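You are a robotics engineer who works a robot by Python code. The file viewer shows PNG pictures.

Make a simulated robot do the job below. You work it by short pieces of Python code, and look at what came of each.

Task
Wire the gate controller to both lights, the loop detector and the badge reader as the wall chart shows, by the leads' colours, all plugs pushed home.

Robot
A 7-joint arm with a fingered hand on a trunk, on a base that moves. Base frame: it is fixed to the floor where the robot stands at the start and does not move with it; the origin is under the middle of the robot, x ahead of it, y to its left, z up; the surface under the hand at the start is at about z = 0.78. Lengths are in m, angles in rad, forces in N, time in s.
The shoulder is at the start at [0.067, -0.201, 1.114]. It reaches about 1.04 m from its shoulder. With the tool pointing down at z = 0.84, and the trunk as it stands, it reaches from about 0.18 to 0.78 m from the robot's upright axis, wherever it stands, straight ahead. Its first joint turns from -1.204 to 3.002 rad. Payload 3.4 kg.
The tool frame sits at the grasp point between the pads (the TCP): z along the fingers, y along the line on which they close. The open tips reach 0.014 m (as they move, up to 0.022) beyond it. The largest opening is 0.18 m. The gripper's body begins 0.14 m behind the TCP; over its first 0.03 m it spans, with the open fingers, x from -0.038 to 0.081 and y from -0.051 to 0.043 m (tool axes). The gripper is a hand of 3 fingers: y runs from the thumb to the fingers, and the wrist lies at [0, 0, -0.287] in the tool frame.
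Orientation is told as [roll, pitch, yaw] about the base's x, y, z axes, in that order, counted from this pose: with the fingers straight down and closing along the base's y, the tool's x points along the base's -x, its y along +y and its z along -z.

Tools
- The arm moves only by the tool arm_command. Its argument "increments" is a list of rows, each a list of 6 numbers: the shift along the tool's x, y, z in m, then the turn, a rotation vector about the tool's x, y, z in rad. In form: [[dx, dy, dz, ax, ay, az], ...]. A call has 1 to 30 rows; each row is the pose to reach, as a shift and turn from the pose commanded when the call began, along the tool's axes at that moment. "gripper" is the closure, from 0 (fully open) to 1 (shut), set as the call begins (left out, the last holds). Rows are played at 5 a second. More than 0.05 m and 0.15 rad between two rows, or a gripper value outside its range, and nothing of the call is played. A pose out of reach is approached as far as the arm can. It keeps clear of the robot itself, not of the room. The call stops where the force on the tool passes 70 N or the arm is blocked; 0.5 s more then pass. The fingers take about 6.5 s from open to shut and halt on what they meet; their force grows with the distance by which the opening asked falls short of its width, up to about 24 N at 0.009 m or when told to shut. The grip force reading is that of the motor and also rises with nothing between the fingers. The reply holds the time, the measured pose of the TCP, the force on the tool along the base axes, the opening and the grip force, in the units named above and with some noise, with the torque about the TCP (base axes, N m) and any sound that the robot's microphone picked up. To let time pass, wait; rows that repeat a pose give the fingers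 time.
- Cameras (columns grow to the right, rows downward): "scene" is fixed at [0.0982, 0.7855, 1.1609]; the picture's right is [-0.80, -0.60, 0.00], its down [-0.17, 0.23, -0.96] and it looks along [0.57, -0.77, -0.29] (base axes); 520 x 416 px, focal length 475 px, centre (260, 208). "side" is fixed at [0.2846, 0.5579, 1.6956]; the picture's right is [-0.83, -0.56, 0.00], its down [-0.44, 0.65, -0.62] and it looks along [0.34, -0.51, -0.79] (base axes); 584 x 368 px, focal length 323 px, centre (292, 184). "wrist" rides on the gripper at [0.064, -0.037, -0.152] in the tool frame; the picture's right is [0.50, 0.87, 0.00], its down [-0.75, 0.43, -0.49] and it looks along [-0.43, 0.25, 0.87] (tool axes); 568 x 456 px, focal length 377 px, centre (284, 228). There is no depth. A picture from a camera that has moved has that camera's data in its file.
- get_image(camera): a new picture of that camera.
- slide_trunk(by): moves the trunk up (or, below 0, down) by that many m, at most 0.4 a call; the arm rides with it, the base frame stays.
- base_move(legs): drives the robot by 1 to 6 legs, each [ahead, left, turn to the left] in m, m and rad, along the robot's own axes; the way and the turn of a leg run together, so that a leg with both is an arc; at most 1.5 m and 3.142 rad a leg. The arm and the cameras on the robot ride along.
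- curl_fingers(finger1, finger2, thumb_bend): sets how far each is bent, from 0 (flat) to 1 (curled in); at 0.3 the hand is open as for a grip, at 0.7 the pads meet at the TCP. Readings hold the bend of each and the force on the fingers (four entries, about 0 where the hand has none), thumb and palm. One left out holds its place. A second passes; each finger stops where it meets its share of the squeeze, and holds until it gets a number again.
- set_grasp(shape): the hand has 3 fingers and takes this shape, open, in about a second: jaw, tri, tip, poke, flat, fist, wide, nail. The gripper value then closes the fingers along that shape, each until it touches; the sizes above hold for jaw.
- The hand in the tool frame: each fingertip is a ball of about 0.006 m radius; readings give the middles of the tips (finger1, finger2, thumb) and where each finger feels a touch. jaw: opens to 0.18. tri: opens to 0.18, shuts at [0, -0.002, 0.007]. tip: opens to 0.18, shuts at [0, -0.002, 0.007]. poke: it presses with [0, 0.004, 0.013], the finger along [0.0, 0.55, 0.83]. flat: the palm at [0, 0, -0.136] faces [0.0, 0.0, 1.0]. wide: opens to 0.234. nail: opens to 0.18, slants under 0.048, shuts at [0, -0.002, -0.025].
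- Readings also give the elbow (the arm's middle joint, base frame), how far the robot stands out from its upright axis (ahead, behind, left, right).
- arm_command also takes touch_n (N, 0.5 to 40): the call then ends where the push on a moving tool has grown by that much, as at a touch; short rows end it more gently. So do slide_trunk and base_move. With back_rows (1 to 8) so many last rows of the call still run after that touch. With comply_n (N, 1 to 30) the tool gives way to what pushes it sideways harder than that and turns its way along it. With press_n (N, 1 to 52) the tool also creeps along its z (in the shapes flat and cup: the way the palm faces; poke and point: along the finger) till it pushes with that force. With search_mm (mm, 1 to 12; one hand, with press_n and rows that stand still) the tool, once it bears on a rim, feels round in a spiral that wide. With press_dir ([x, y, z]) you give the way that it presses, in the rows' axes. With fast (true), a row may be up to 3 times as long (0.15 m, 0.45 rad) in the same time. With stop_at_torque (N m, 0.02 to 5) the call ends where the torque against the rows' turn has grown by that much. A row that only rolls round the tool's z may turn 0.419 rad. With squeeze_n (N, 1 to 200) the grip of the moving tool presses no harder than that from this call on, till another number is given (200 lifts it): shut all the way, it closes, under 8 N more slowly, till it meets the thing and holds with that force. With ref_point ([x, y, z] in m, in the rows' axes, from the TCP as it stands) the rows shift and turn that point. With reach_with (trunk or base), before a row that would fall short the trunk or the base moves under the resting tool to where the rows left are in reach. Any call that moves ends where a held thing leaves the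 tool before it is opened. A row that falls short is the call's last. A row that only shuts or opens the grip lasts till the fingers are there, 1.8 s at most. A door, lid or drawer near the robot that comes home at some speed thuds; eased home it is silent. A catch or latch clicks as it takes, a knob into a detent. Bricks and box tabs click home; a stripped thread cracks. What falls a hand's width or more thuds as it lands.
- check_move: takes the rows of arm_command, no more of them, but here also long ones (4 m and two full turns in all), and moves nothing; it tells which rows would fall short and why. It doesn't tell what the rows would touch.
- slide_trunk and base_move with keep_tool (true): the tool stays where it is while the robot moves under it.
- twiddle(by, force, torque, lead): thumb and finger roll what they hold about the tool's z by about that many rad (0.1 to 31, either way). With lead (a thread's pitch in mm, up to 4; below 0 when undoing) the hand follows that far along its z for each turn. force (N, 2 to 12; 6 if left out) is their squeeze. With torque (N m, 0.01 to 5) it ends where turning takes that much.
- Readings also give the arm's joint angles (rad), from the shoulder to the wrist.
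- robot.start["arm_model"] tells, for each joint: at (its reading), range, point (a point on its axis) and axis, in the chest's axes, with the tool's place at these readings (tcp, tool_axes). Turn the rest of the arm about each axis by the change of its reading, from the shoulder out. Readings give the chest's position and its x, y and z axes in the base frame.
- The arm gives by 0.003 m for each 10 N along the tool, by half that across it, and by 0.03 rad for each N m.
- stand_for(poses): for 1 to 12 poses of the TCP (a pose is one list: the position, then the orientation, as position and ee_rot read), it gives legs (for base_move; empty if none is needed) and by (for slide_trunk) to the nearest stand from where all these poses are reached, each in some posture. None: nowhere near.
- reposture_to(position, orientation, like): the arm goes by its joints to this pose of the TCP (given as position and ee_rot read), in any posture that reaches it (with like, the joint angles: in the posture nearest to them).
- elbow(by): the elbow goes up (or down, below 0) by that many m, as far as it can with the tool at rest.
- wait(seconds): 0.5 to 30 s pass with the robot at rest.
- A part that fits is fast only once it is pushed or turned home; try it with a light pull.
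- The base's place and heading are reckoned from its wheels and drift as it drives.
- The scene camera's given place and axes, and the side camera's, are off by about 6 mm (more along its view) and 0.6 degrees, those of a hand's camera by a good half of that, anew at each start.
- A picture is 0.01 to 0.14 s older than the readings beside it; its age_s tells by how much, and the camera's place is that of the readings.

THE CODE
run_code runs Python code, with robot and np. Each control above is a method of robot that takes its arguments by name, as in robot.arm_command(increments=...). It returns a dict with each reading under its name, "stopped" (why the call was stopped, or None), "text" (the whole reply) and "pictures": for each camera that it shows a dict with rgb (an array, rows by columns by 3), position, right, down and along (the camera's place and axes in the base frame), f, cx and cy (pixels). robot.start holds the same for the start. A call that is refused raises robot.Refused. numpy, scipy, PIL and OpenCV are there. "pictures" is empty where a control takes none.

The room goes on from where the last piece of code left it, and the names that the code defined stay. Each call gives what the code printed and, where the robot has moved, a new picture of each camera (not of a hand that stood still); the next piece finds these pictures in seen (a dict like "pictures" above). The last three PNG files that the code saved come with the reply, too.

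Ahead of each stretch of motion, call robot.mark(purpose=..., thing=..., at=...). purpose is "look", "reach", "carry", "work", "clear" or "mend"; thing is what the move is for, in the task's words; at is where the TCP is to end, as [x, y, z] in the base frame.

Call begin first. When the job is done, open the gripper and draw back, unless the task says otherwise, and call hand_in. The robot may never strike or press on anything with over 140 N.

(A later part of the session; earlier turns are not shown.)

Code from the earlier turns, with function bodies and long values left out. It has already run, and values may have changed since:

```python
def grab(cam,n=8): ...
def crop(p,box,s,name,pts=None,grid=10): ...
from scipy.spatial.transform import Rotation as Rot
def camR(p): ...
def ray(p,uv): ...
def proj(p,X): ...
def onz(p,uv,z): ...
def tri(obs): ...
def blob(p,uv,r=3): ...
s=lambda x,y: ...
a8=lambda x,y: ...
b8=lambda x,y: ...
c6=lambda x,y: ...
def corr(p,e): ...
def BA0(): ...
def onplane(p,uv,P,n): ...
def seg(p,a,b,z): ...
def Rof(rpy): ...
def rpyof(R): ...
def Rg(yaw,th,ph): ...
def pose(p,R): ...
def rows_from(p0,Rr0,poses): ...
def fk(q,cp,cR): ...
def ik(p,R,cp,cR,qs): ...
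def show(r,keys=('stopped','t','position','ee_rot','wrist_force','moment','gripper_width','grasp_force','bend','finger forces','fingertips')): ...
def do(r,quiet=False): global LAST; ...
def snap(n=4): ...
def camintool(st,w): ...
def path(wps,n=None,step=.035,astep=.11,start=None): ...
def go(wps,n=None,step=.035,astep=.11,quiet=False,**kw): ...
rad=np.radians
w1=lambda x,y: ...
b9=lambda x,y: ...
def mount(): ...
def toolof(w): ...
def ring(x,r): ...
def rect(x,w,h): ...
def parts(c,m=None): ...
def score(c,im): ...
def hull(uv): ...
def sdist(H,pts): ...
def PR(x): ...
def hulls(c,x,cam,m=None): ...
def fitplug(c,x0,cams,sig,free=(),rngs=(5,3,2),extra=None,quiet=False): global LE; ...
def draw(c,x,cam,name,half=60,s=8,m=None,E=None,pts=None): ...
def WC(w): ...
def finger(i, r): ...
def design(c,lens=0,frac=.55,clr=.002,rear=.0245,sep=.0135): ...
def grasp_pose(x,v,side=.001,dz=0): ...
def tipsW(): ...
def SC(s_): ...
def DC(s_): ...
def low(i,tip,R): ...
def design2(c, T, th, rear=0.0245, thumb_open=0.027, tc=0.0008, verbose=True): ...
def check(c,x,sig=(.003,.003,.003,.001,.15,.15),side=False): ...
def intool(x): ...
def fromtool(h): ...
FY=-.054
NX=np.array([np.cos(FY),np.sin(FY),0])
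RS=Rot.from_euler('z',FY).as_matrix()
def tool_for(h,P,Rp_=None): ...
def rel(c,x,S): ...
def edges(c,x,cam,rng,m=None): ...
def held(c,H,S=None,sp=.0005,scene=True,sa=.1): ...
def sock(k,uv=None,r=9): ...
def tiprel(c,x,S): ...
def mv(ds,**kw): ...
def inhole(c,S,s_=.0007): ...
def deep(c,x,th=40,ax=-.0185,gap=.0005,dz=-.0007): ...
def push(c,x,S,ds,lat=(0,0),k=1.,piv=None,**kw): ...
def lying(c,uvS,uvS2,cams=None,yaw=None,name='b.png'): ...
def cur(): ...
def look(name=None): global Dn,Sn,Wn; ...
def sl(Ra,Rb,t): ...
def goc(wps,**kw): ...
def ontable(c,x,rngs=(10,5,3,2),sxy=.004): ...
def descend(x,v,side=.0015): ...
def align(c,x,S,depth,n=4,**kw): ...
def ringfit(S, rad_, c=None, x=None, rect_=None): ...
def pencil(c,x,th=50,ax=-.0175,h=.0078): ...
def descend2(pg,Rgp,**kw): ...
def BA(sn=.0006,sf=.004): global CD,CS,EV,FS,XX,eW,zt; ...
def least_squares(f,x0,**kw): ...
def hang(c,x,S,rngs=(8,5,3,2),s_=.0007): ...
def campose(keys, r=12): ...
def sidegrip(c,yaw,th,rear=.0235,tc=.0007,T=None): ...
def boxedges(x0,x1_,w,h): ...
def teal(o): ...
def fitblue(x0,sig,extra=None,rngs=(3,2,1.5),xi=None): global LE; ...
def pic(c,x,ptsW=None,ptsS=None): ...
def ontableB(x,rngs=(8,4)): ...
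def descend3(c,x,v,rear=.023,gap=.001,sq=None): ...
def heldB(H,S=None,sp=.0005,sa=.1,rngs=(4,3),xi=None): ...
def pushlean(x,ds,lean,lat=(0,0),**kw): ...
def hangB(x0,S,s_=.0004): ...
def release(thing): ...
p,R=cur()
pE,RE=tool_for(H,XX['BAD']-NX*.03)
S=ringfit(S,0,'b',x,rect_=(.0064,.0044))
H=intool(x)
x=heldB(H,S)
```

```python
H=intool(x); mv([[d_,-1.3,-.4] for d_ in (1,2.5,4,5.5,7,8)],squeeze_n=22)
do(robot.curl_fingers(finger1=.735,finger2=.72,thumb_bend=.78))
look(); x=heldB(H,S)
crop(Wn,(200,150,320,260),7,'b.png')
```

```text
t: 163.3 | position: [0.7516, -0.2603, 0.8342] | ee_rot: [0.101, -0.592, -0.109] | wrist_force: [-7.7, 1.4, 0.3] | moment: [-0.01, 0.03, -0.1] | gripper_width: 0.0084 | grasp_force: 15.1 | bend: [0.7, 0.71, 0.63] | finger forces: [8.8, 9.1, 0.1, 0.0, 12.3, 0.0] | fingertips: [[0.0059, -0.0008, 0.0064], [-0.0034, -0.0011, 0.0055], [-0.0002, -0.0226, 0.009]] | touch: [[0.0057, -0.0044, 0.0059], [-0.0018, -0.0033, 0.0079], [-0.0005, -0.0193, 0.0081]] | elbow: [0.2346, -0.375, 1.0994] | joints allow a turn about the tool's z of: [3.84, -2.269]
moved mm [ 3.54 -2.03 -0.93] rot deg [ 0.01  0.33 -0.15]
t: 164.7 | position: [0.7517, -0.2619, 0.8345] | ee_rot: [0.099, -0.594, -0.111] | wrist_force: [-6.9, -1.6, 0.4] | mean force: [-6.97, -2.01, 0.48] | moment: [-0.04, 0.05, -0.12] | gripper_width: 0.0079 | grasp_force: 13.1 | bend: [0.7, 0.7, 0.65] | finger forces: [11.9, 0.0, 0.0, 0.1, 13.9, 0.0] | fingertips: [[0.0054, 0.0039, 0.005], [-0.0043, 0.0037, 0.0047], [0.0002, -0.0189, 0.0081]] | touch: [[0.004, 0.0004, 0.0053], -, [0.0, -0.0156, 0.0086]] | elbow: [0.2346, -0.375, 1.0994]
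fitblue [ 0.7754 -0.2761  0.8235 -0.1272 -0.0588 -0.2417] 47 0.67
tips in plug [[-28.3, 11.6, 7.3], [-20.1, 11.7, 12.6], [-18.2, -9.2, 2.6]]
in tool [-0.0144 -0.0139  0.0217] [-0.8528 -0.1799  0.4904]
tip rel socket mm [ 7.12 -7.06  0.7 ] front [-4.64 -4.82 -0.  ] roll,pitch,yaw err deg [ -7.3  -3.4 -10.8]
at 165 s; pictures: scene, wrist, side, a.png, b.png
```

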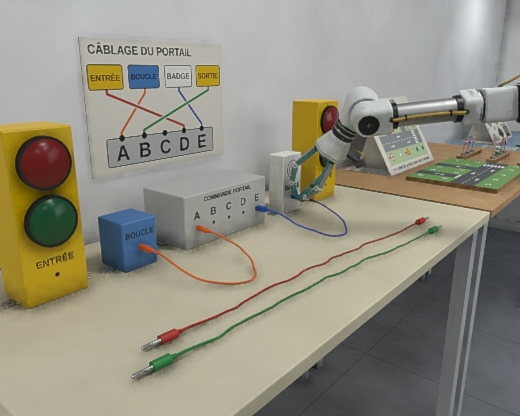

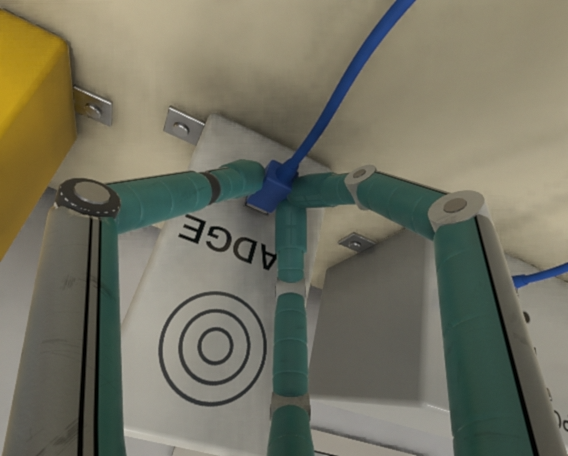

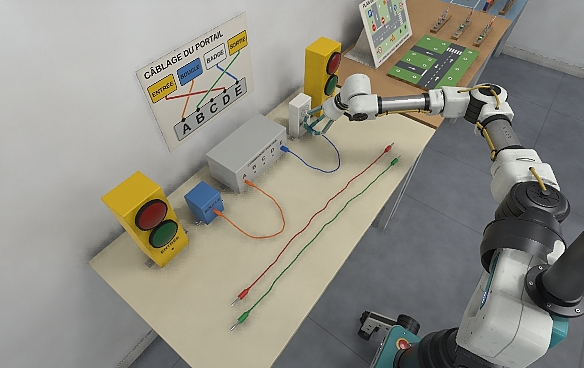

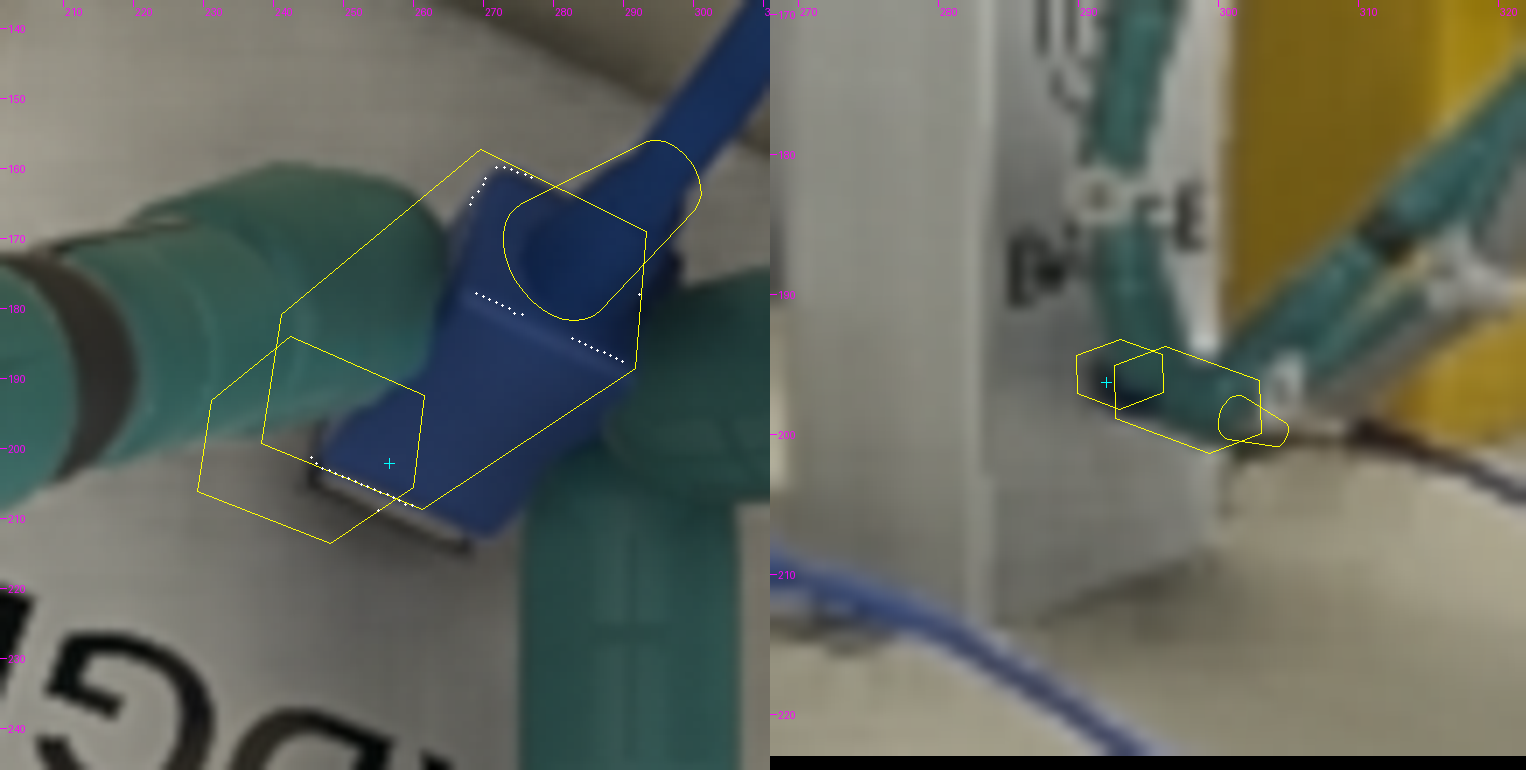

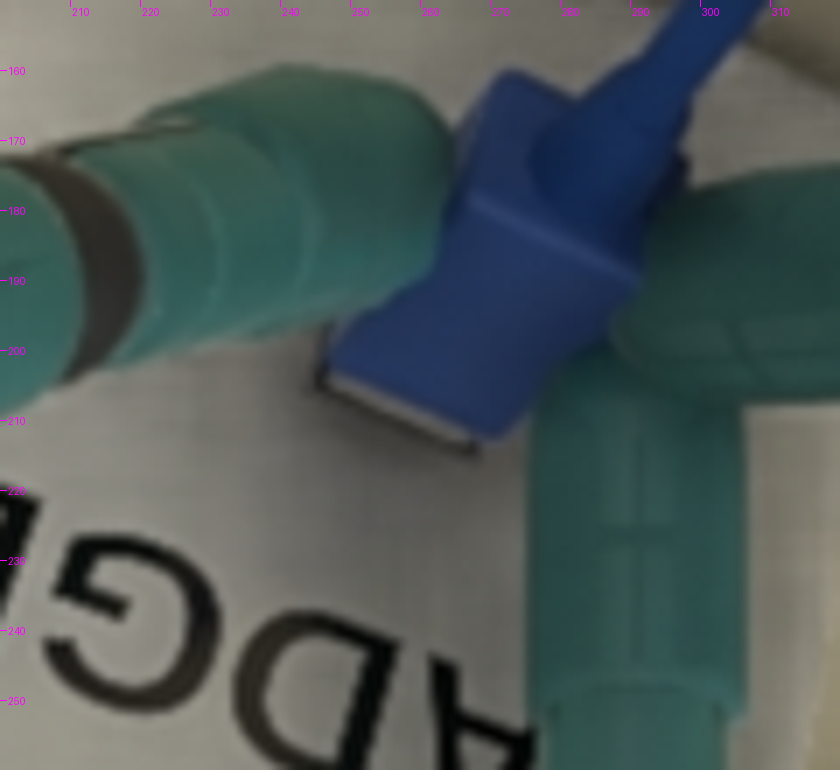

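```python
mv([[d_,-1.2,-.1] for d_ in (.5,2,3.5,5,6,7,8)],touch_n=11)
look(); x=hangB(np.r_[S-NX*.001,0,0,FY],S,s_=.001)
crop(Wn,(200,150,320,260),7,'b.png')
```

```text
t: 166.5 | position: [0.7556, -0.2617, 0.8356] | ee_rot: [0.101, -0.589, -0.114] | wrist_force: [-14.2, 0.6, 1.6] | moment: [-0.03, 0.13, -0.19] | gripper_width: 0.008 | grasp_force: 19.8 | bend: [0.7, 0.72, 0.64] | finger forces: [12.2, 12.5, 0.0, 0.0, 14.8, 0.1] | fingertips: [[0.0083, 0.0001, 0.0043], [-0.0002, 0.0012, 0.0043], [-0.0001, -0.0207, 0.0076]] | touch: [[0.007, -0.0018, 0.0055], [0.0008, -0.0005, 0.0075], [0.0004, -0.0186, 0.0077]] | elbow: [0.2404, -0.3725, 1.0992] | joints allow a turn about the tool's z of: [3.84, -2.094]
moved mm [4.06 0.03 0.64] rot deg [ 0.18  0.29 -0.12]
fitblue [ 0.7767 -0.2707  0.8233 -0.0079 -0.0908  0.0281] 73 0.61
tips in plug [[-24.3, 10.5, 6.0], [-16.8, 10.6, 10.2], [-17.3, -11.1, 5.4]]
tip rel socket mm [8.26 1.57 0.84] front [-3.65  0.59 -0.24] roll,pitch,yaw err deg [-0.5 -5.2  4.7]
at 167 s; pictures: scene, wrist, side, a.png, b.png
```

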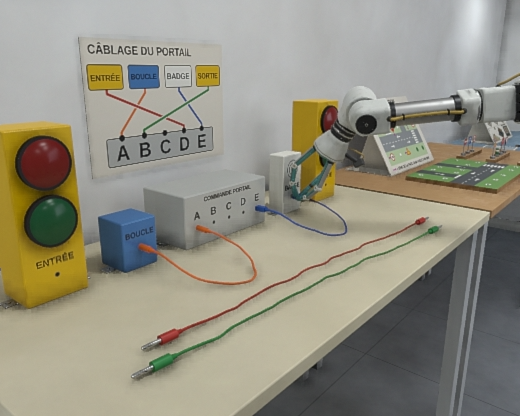

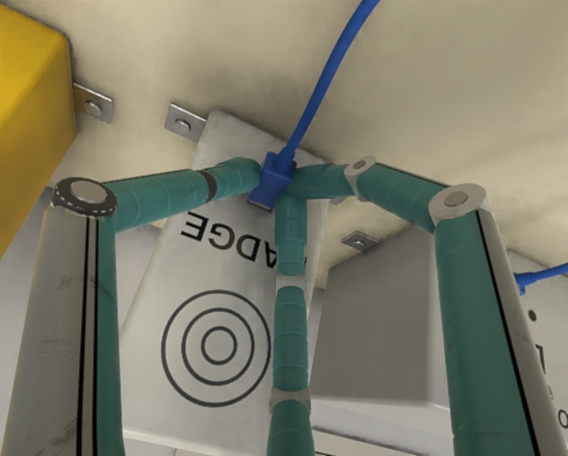

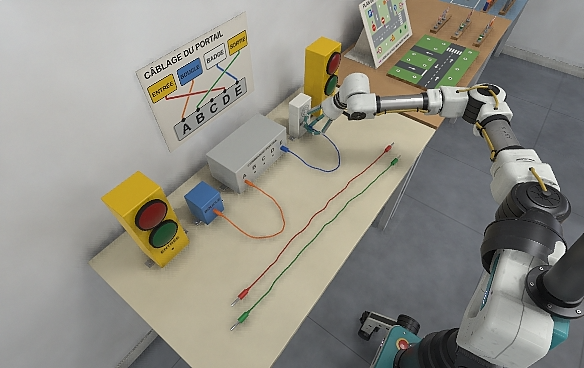

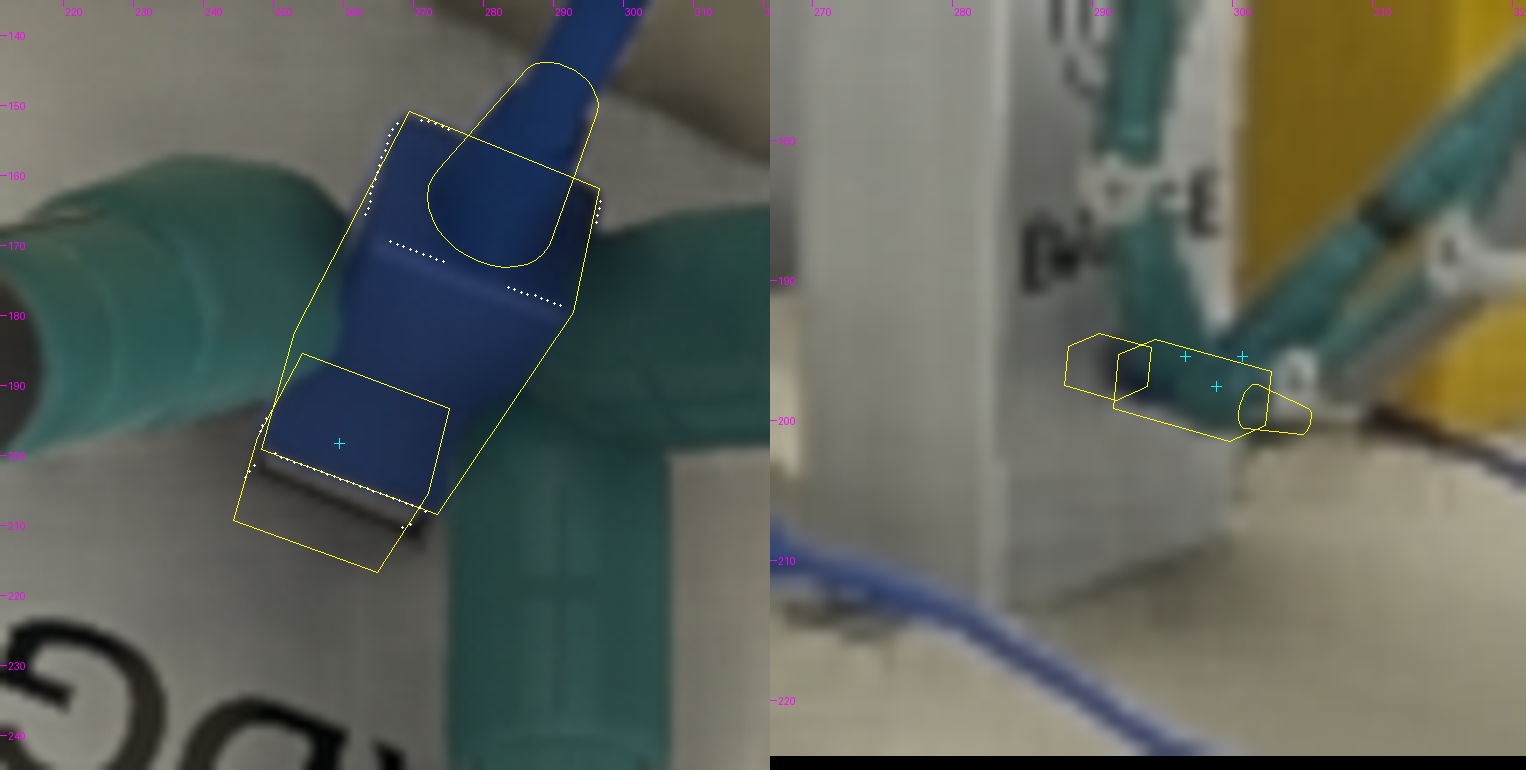

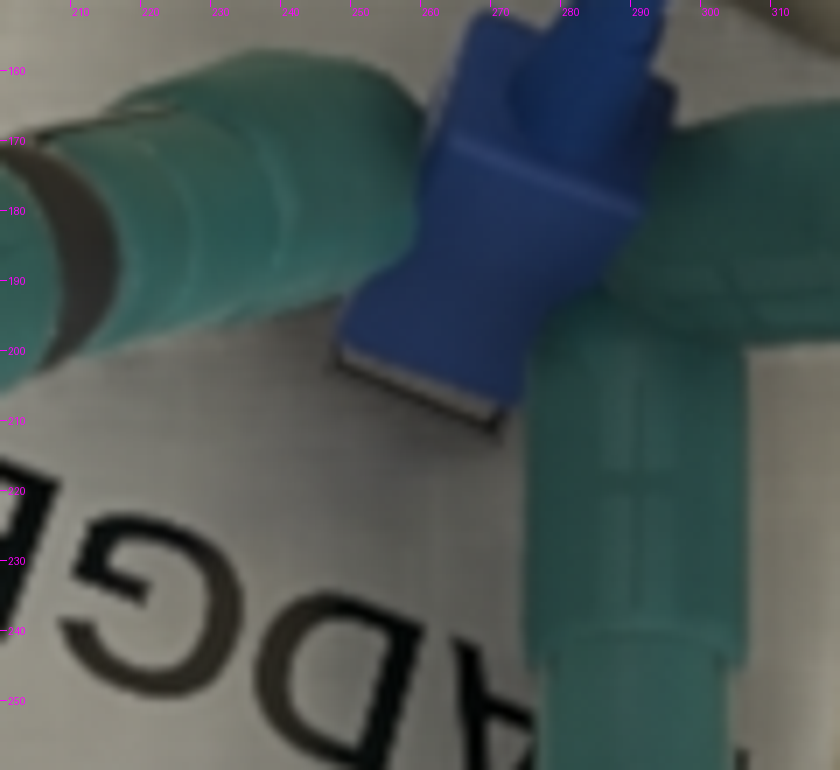

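```python
mv([[-3,.3,.2],[-6,.6,.4],[-8,.7,.5]])
do(robot.curl_fingers(finger1=.705,finger2=.705,thumb_bend=.61))
look(); x=hangB(x,S,s_=.001)
```

```text
t: 167.4 | position: [0.7559, -0.2623, 0.8354] | ee_rot: [0.101, -0.597, -0.111] | wrist_force: [0.1, -1.8, 1.4] | moment: [-0.04, 0.0, -0.07] | gripper_width: 0.0081 | grasp_force: 13.6 | bend: [0.7, 0.72, 0.64] | finger forces: [10.6, 0.0, 0.0, 0.0, 14.8, 0.0] | fingertips: [[0.0083, 0.0001, 0.0043], [-0.0009, 0.0008, 0.0034], [-0.0009, -0.0208, 0.009]] | touch: [[0.0061, -0.0022, 0.0047], -, [-0.0002, -0.0181, 0.0085]] | elbow: [0.2354, -0.3753, 1.1001] | joints allow a turn about the tool's z of: [3.84, -2.269]
moved mm [-0.83  0.14  0.42] rot deg [-0.05 -0.49  0.18]
t: 168.5 | position: [0.7554, -0.262, 0.8357] | ee_rot: [0.099, -0.597, -0.106] | wrist_force: [-0.8, -0.3, -0.3] | mean force: [-0.05, -0.13, 0.08] | moment: [-0.01, 0.02, 0.04] | gripper_width: 0.0161 | grasp_force: 0.0 | bend: [0.7, 0.7, 0.61] | finger forces: [0.0, 0.0, 0.0, 0.0, 0.0, 0.0] | fingertips: [[0.0058, 0.0029, 0.0079], [-0.0059, 0.0024, 0.0073], [0.001, -0.0267, 0.0077]] | elbow: [0.236, -0.3765, 1.1008]
fitblue [ 0.7767 -0.2709  0.8235  0.0153 -0.0765  0.0609] 109 0.78
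tips in plug [[-21.0, 14.0, 3.9], [-11.3, 11.9, 10.2], [-20.4, -16.0, 4.7]]
tip rel socket mm [8.26 1.74 0.95] front [-3.63  0.37  0.04] roll,pitch,yaw err deg [ 0.9 -4.4  6.6]
at 169 s; pictures: scene, wrist, side, a.png
```

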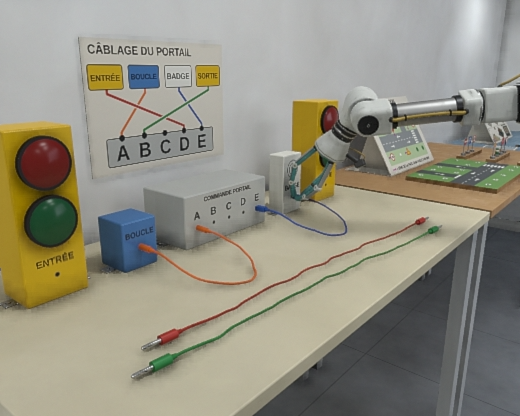

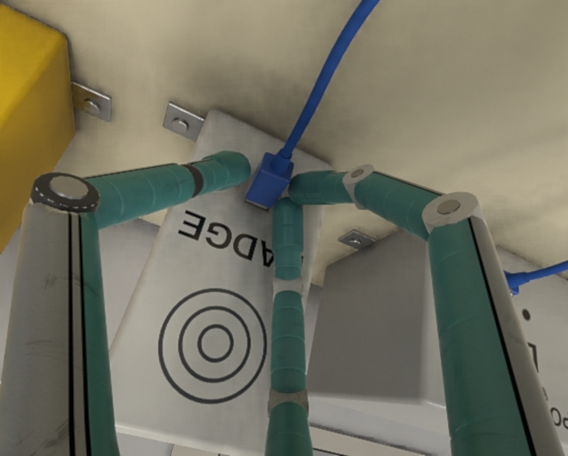

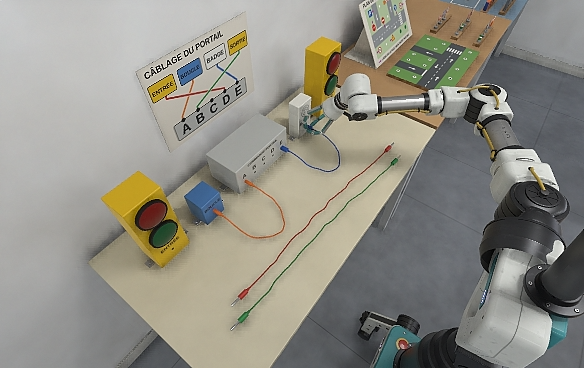

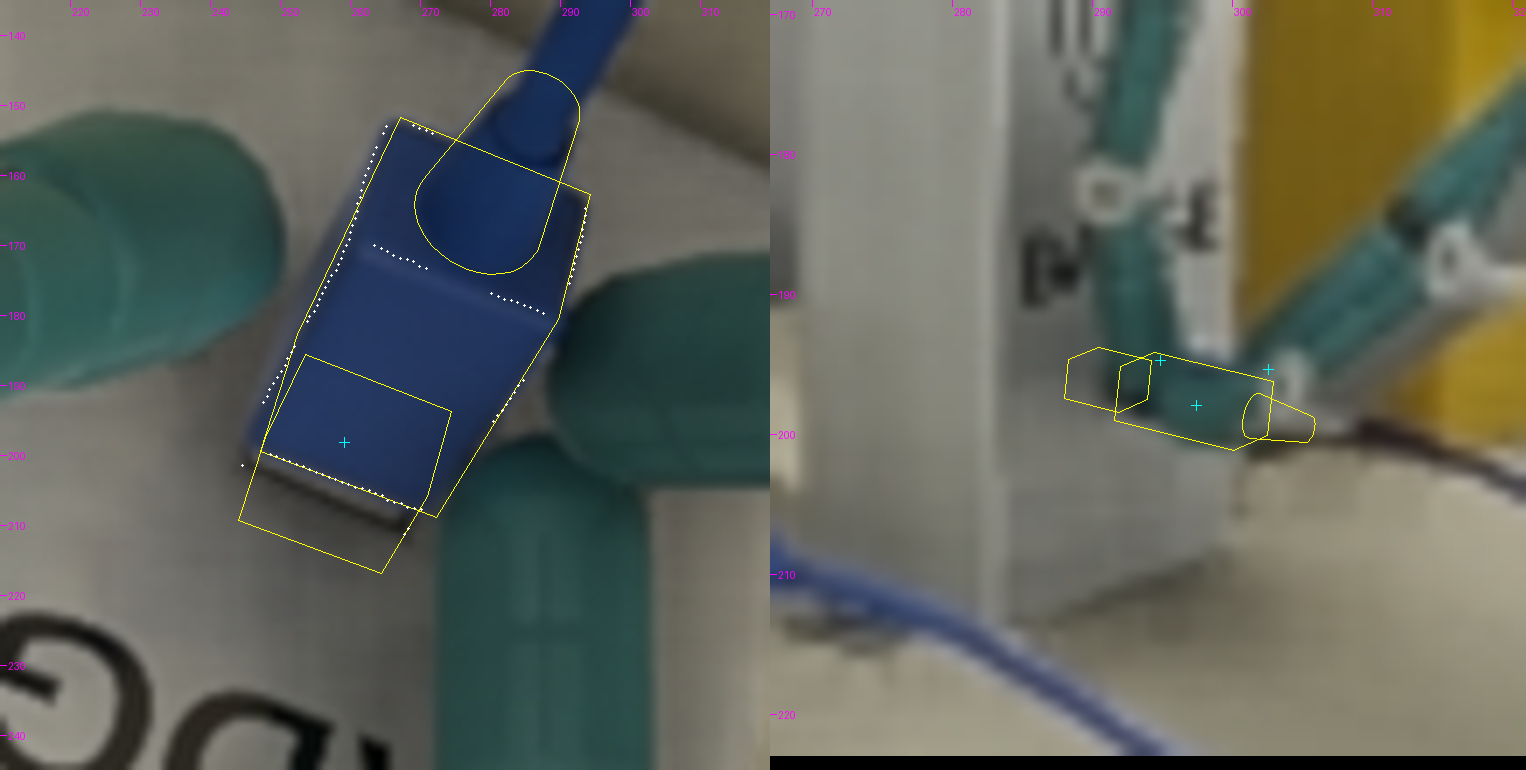

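```python
xn=np.r_[S-NX*.0042,0,0,FY]
pd_,Rd_=deep('b',xn,th=38,ax=-.0185,gap=0.,dz=-.001); print(((pd_-cur()[0])@RS*1000).round(1),np.degrees(Rot.from_matrix(Rd_@cur()[1].T).as_rotvec()))
go([(pd_,Rd_)],n=3,squeeze_n=22)
do(robot.curl_fingers(finger1=.73,finger2=.725,thumb_bend=.78))
look(); x0=xn.copy(); x0[4]=-.05; x=hangB(x0,S,s_=.001)
crop(Wn,(200,150,320,260),7,'b.png',pts=[proj(WC(Wn),S+RS@np.array([0,a*.0064,.0044])) for a in(-1,1)])
```

```text
[-1.   1.5 -7.5] [-4.9358 -3.3796 -0.3449]
t: 169.6 | position: [0.7539, -0.2592, 0.828] | ee_rot: [0.005, -0.665, -0.058] | wrist_force: [-0.2, 0.0, -0.3] | moment: [0.01, -0.02, -0.01] | gripper_width: 0.0159 | grasp_force: 0.1 | bend: [0.7, 0.7, 0.61] | finger forces: [0.0, 0.0, 0.1, 0.0, 0.1, 0.1] | fingertips: [[0.0061, 0.0025, 0.0067], [-0.0059, 0.0024, 0.0073], [0.001, -0.0267, 0.0077]] | elbow: [0.2311, -0.3732, 1.0915] | joints allow a turn about the tool's z of: [3.84, -2.443]
t: 170.8 | position: [0.7541, -0.2597, 0.8276] | ee_rot: [0.002, -0.665, -0.06] | wrist_force: [0.6, -0.7, -0.1] | mean force: [0.07, -1.4, 0.2] | moment: [0.01, 0.02, 0.0] | gripper_width: 0.0077 | grasp_force: 19.3 | bend: [0.71, 0.7, 0.63] | finger forces: [12.4, 10.4, 0.0, 0.0, 16.4, 0.0] | fingertips: [[0.0032, 0.002, 0.0039], [-0.0051, 0.0024, 0.0044], [0.0, -0.02, 0.0064]] | touch: [[0.0016, -0.0004, 0.0045], [-0.004, 0.0001, 0.0045], [0.0001, -0.0172, 0.0073]] | elbow: [0.2327, -0.3764, 1.0927]
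fitblue [ 0.7765 -0.2699  0.8231  0.0003 -0.042  -0.0838] 68 0.42
tips in plug [[-23.0, 10.7, 0.3], [-16.0, 11.2, 4.7], [-18.4, -11.2, 0.1]]
tip rel socket mm [8.14 1.01 0.12] front [-3.84  1.36 -0.38] roll,pitch,yaw err deg [ 0.  -2.4 -1.7]
at 171 s; pictures: scene, wrist, side, a.png, b.png
```

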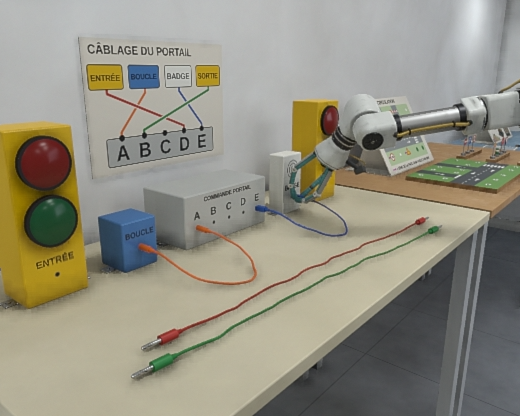

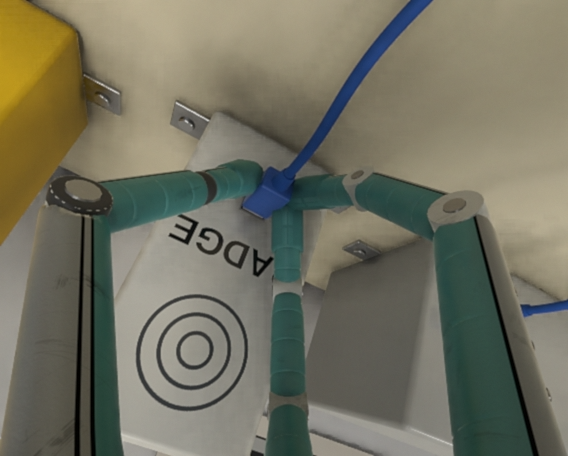

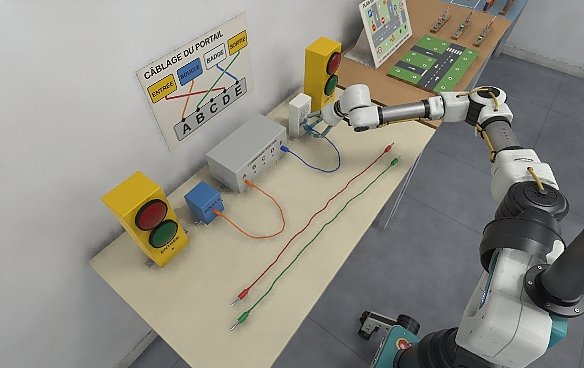

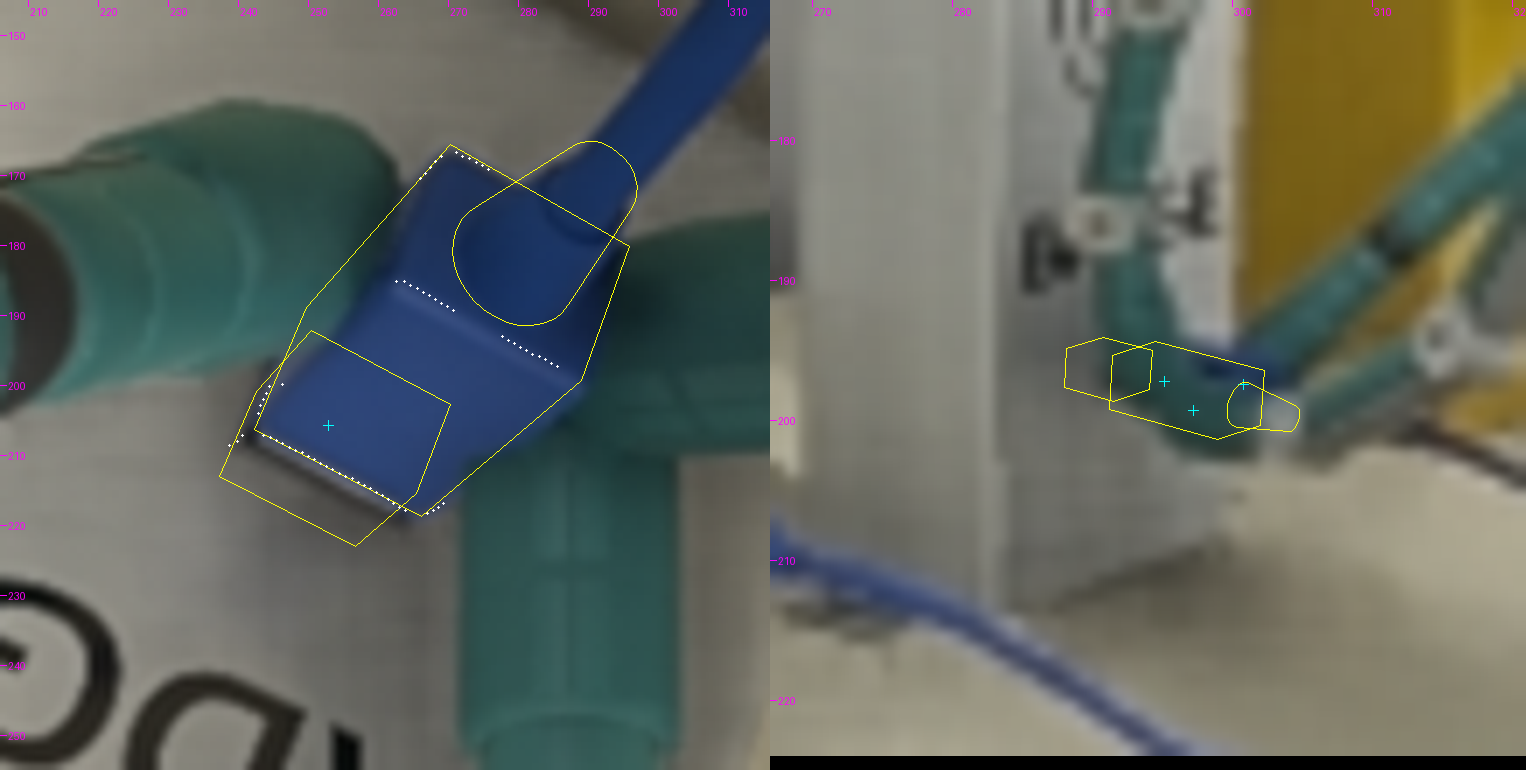

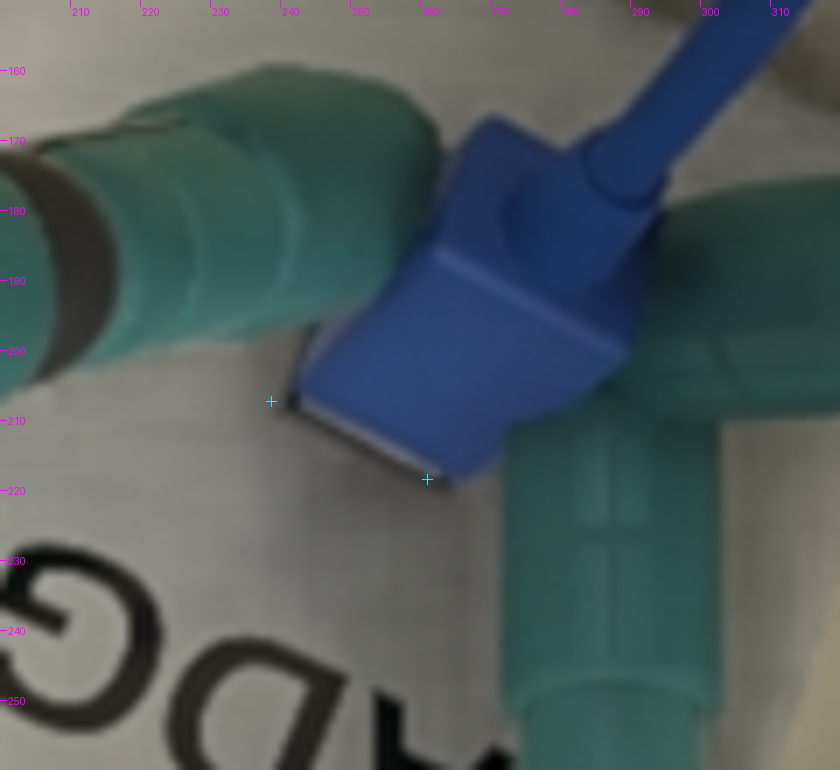

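```python
S=S+RS@[0,.001,0]; mv([[d_,-.3,.6] for d_ in (2,4,6,8,9.5,11,12,13)],touch_n=21)
look(); x0=x.copy(); x0[:3]+=NX*.003; x=hangB(x0,S,s_=.001)
crop(Wn,(200,150,320,260),7,'b.png')
```

```text
t: 172.8 | position: [0.7596, -0.2609, 0.8272] | ee_rot: [0.004, -0.656, -0.068] | wrist_force: [-17.5, -1.3, 1.1] | moment: [0.01, 0.14, -0.25] | gripper_width: 0.0077 | grasp_force: 22.3 | bend: [0.7, 0.72, 0.63] | finger forces: [14.7, 12.5, 0.0, 0.1, 17.3, 0.0] | fingertips: [[0.0079, -0.0002, 0.0036], [-0.001, 0.0012, 0.0027], [0.0, -0.0209, 0.0071]] | touch: [[0.0062, -0.0023, 0.0039], [0.0004, -0.0016, 0.0047], [0.0, -0.019, 0.006]] | elbow: [0.2384, -0.3719, 1.0909] | joints allow a turn about the tool's z of: [3.84, -2.443]
moved mm [ 5.44 -1.14  0.26] rot deg [ 0.11  0.46 -0.41]
fitblue [ 0.7782 -0.2715  0.8225 -0.0155 -0.0998  0.0179] 69 0.34
tips in plug [[-22.4, 11.1, -0.0], [-15.2, 11.9, 5.4], [-15.6, -10.2, 0.9]]
tip rel socket mm [ 9.83 -0.21  0.2 ] front [-2.08 -1.07 -0.99] roll,pitch,yaw err deg [-0.9 -5.7  4.1]
at 173 s; pictures: scene, wrist, side, a.png, b.png
```

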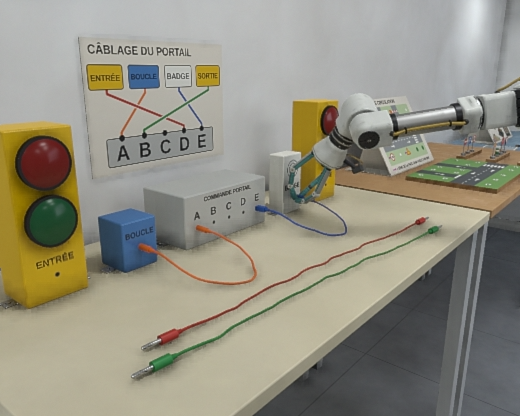

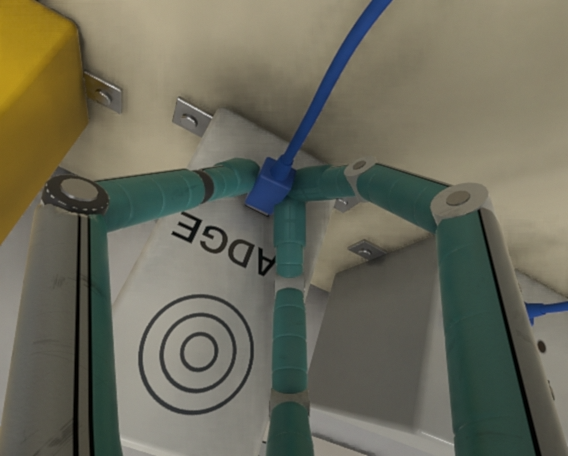

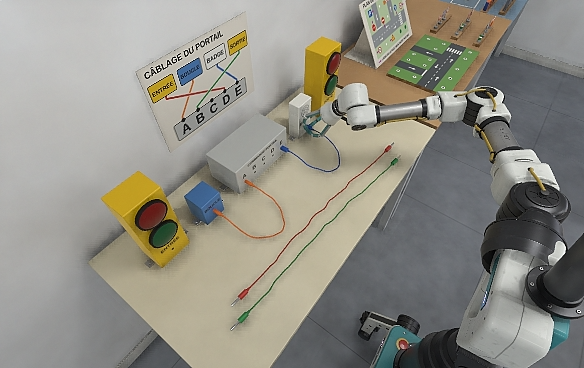

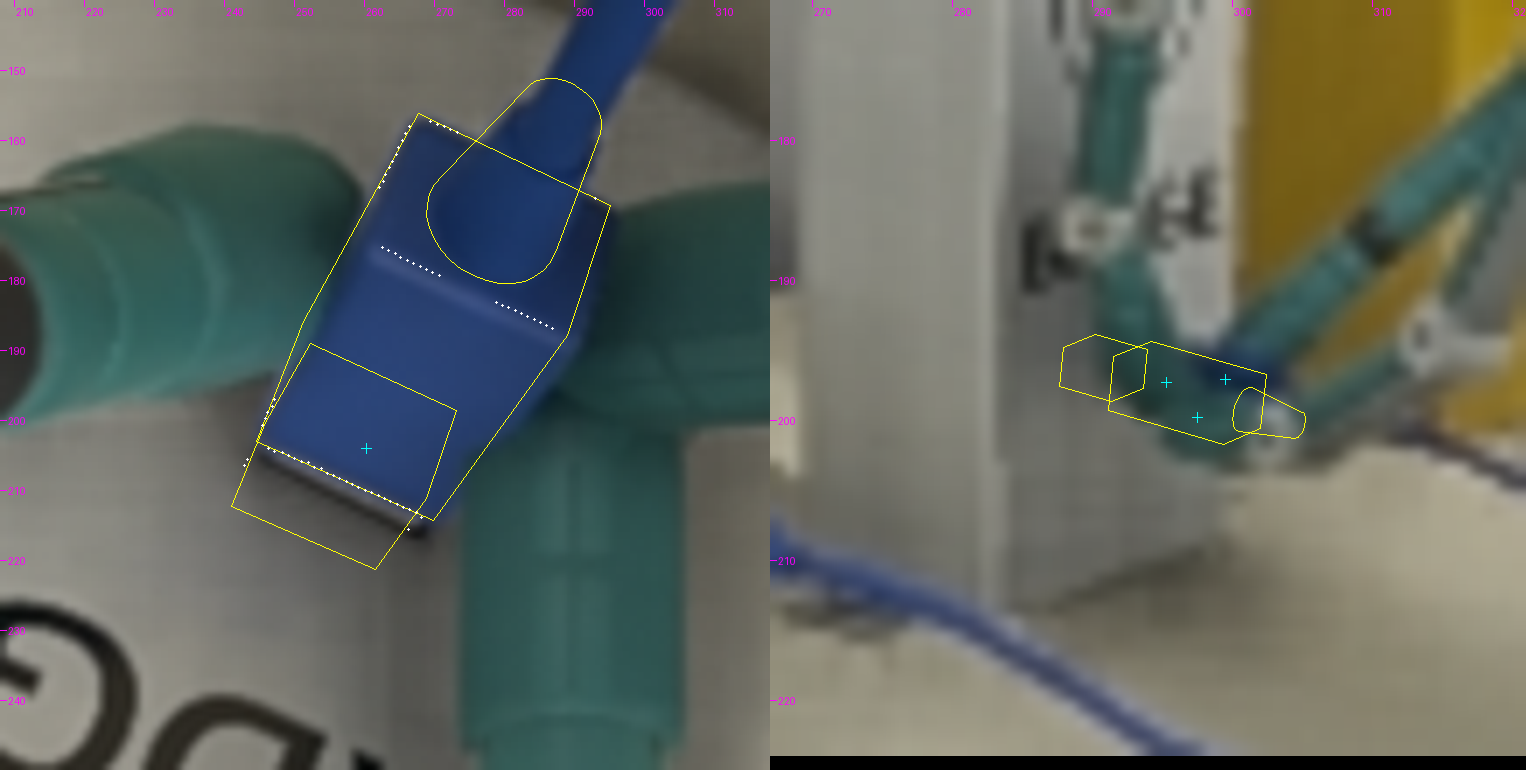

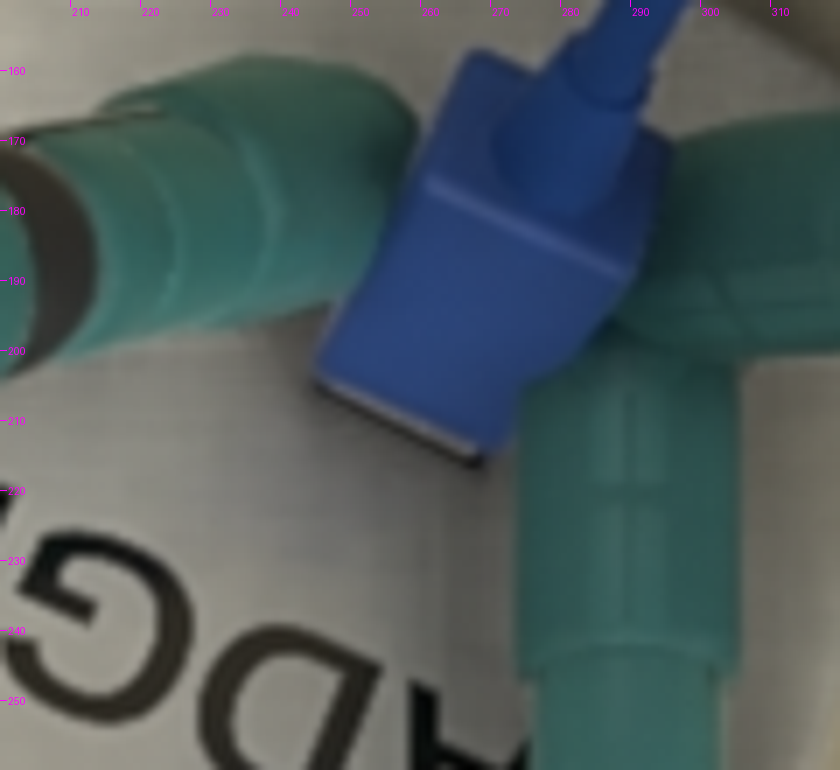

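```python
push('b',x,S,[-.7,-.7,0],lat=(.8,1.2),k=.5,piv=.007)
look(); x0=x.copy(); x0[:3]+=NX*.001; x0[4:]=[-.03,FY+.02]; x=hangB(x0,S,s_=.001)
crop(Wn,(200,150,320,260),7,'b.png')
```

```text
t: 173.7 | position: [0.7618, -0.2604, 0.831] | ee_rot: [0.008, -0.609, -0.1] | wrist_force: [-11.8, -0.5, -2.0] | moment: [0.07, 0.06, -0.2] | gripper_width: 0.0081 | grasp_force: 20.1 | bend: [0.7, 0.72, 0.63] | finger forces: [12.5, 11.3, 0.0, 0.0, 16.8, 0.1] | fingertips: [[0.0079, -0.0002, 0.0036], [-0.001, 0.0012, 0.0027], [0.0001, -0.0221, 0.0077]] | touch: [[0.0057, -0.003, 0.0042], [0.0007, -0.0022, 0.0048], [0.0, -0.0176, 0.0066]] | elbow: [0.2515, -0.3667, 1.0938] | joints allow a turn about the tool's z of: [3.84, -2.269]
moved mm [2.32 0.48 3.19] first row [0.6  1.68 2.54]
fitblue [ 0.781  -0.2717  0.824  -0.0063 -0.0496  0.0013] 67 0.25
tips in plug [[-23.2, 11.5, 0.7], [-16.0, 12.2, 6.2], [-16.6, -11.1, 1.2]]
tip rel socket mm [12.66 -0.49  1.06] front [ 0.69 -1.16  0.46] roll,pitch,yaw err deg [-0.4 -2.8  3.2]
at 174 s; pictures: scene, wrist, side, a.png, b.png
```

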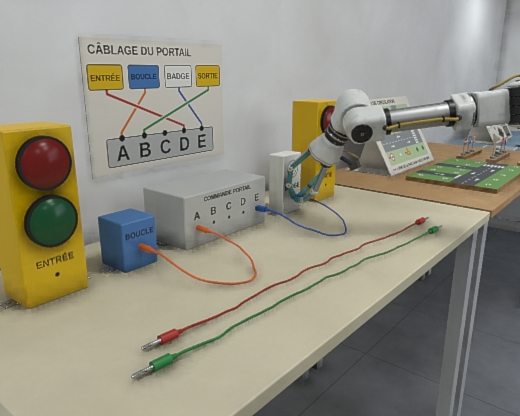

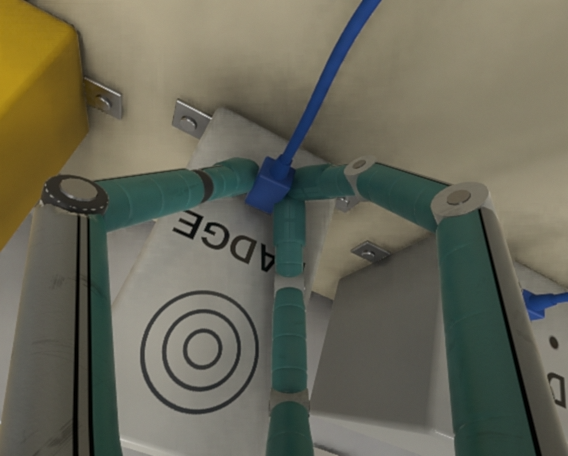

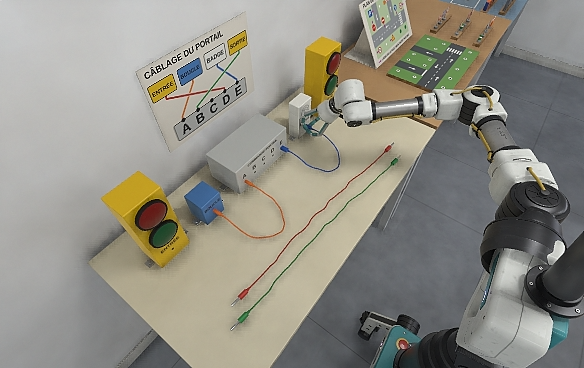

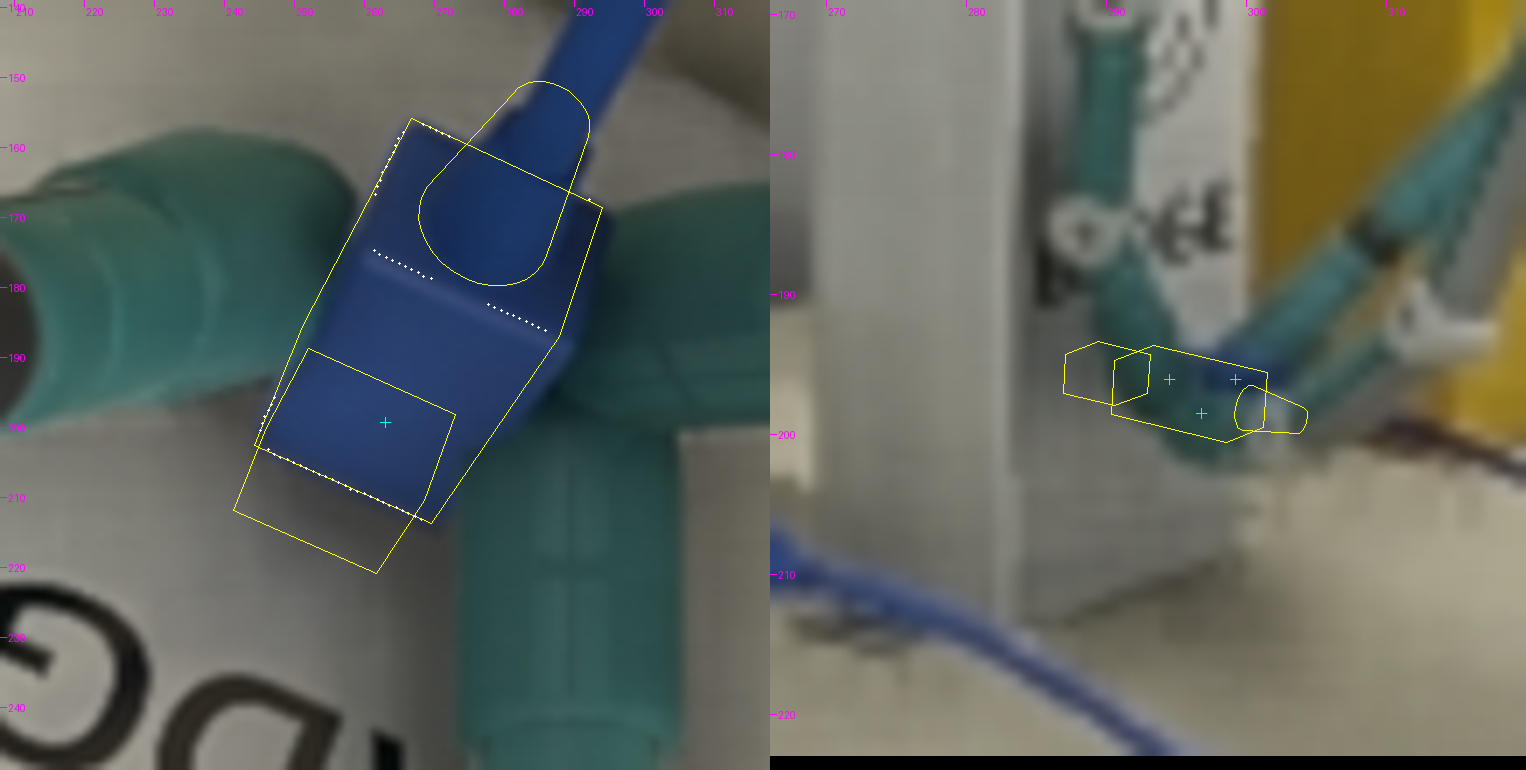

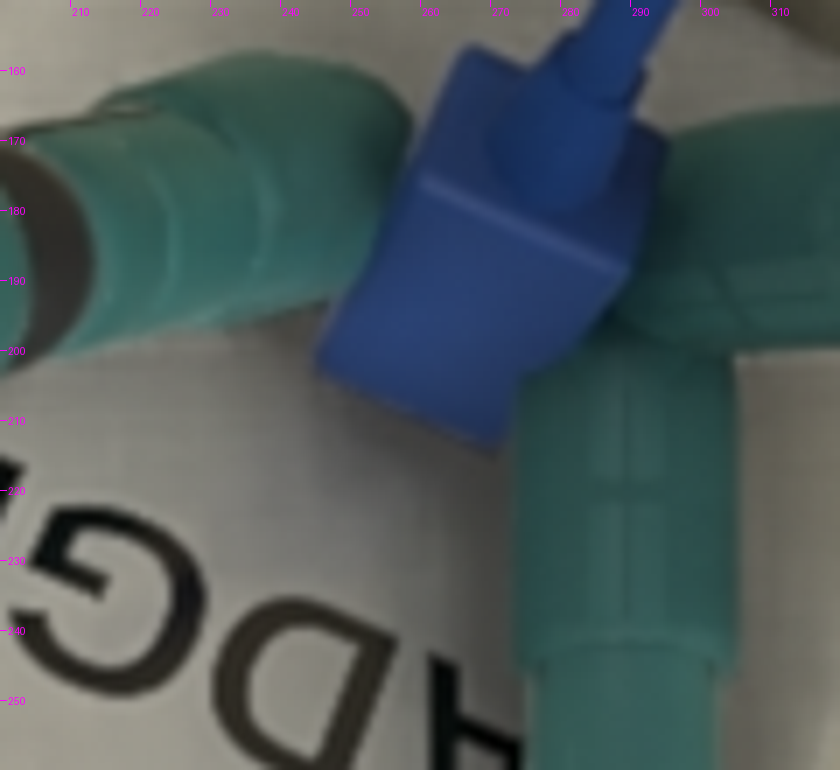

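```python
mv([[d_,.2,-.4] for d_ in (1,2,3)],touch_n=8)
look(); x=hangB(x,S,s_=.001)
crop(Wn,(200,150,320,260),7,'b.png')
```

```text
t: 174.5 | position: [0.7636, -0.2586, 0.8304] | ee_rot: [0.008, -0.613, -0.096] | wrist_force: [-15.6, -1.6, -0.5] | moment: [0.0, -0.08, -0.11] | gripper_width: 0.0081 | grasp_force: 22.4 | bend: [0.7, 0.72, 0.63] | finger forces: [12.2, 15.5, 0.0, 0.0, 16.8, 0.0] | fingertips: [[0.0079, -0.0002, 0.0036], [-0.0001, 0.001, 0.0025], [0.0001, -0.0221, 0.0077]] | touch: [[0.0068, -0.0026, 0.0041], [0.0021, -0.002, 0.0042], [-0.0006, -0.0174, 0.0069]] | elbow: [0.2551, -0.3665, 1.0911] | joints allow a turn about the tool's z of: [3.84, -2.269] | heard: snap
moved mm [ 1.67  1.02 -0.02] rot deg [-0.02 -0.23  0.13]
fitblue [ 0.7823 -0.2705  0.8239 -0.0197 -0.0513  0.0221] 65 0.16
tips in plug [[-22.5, 11.7, 0.9], [-16.3, 12.1, 6.1], [-16.3, -11.1, 1.1]]
tip rel socket mm [13.92  1.04  1.02] front [1.97 0.13 0.41] roll,pitch,yaw err deg [-1.1 -2.9  4.4]
at 175 s; pictures: scene, wrist, side, a.png, b.png
```

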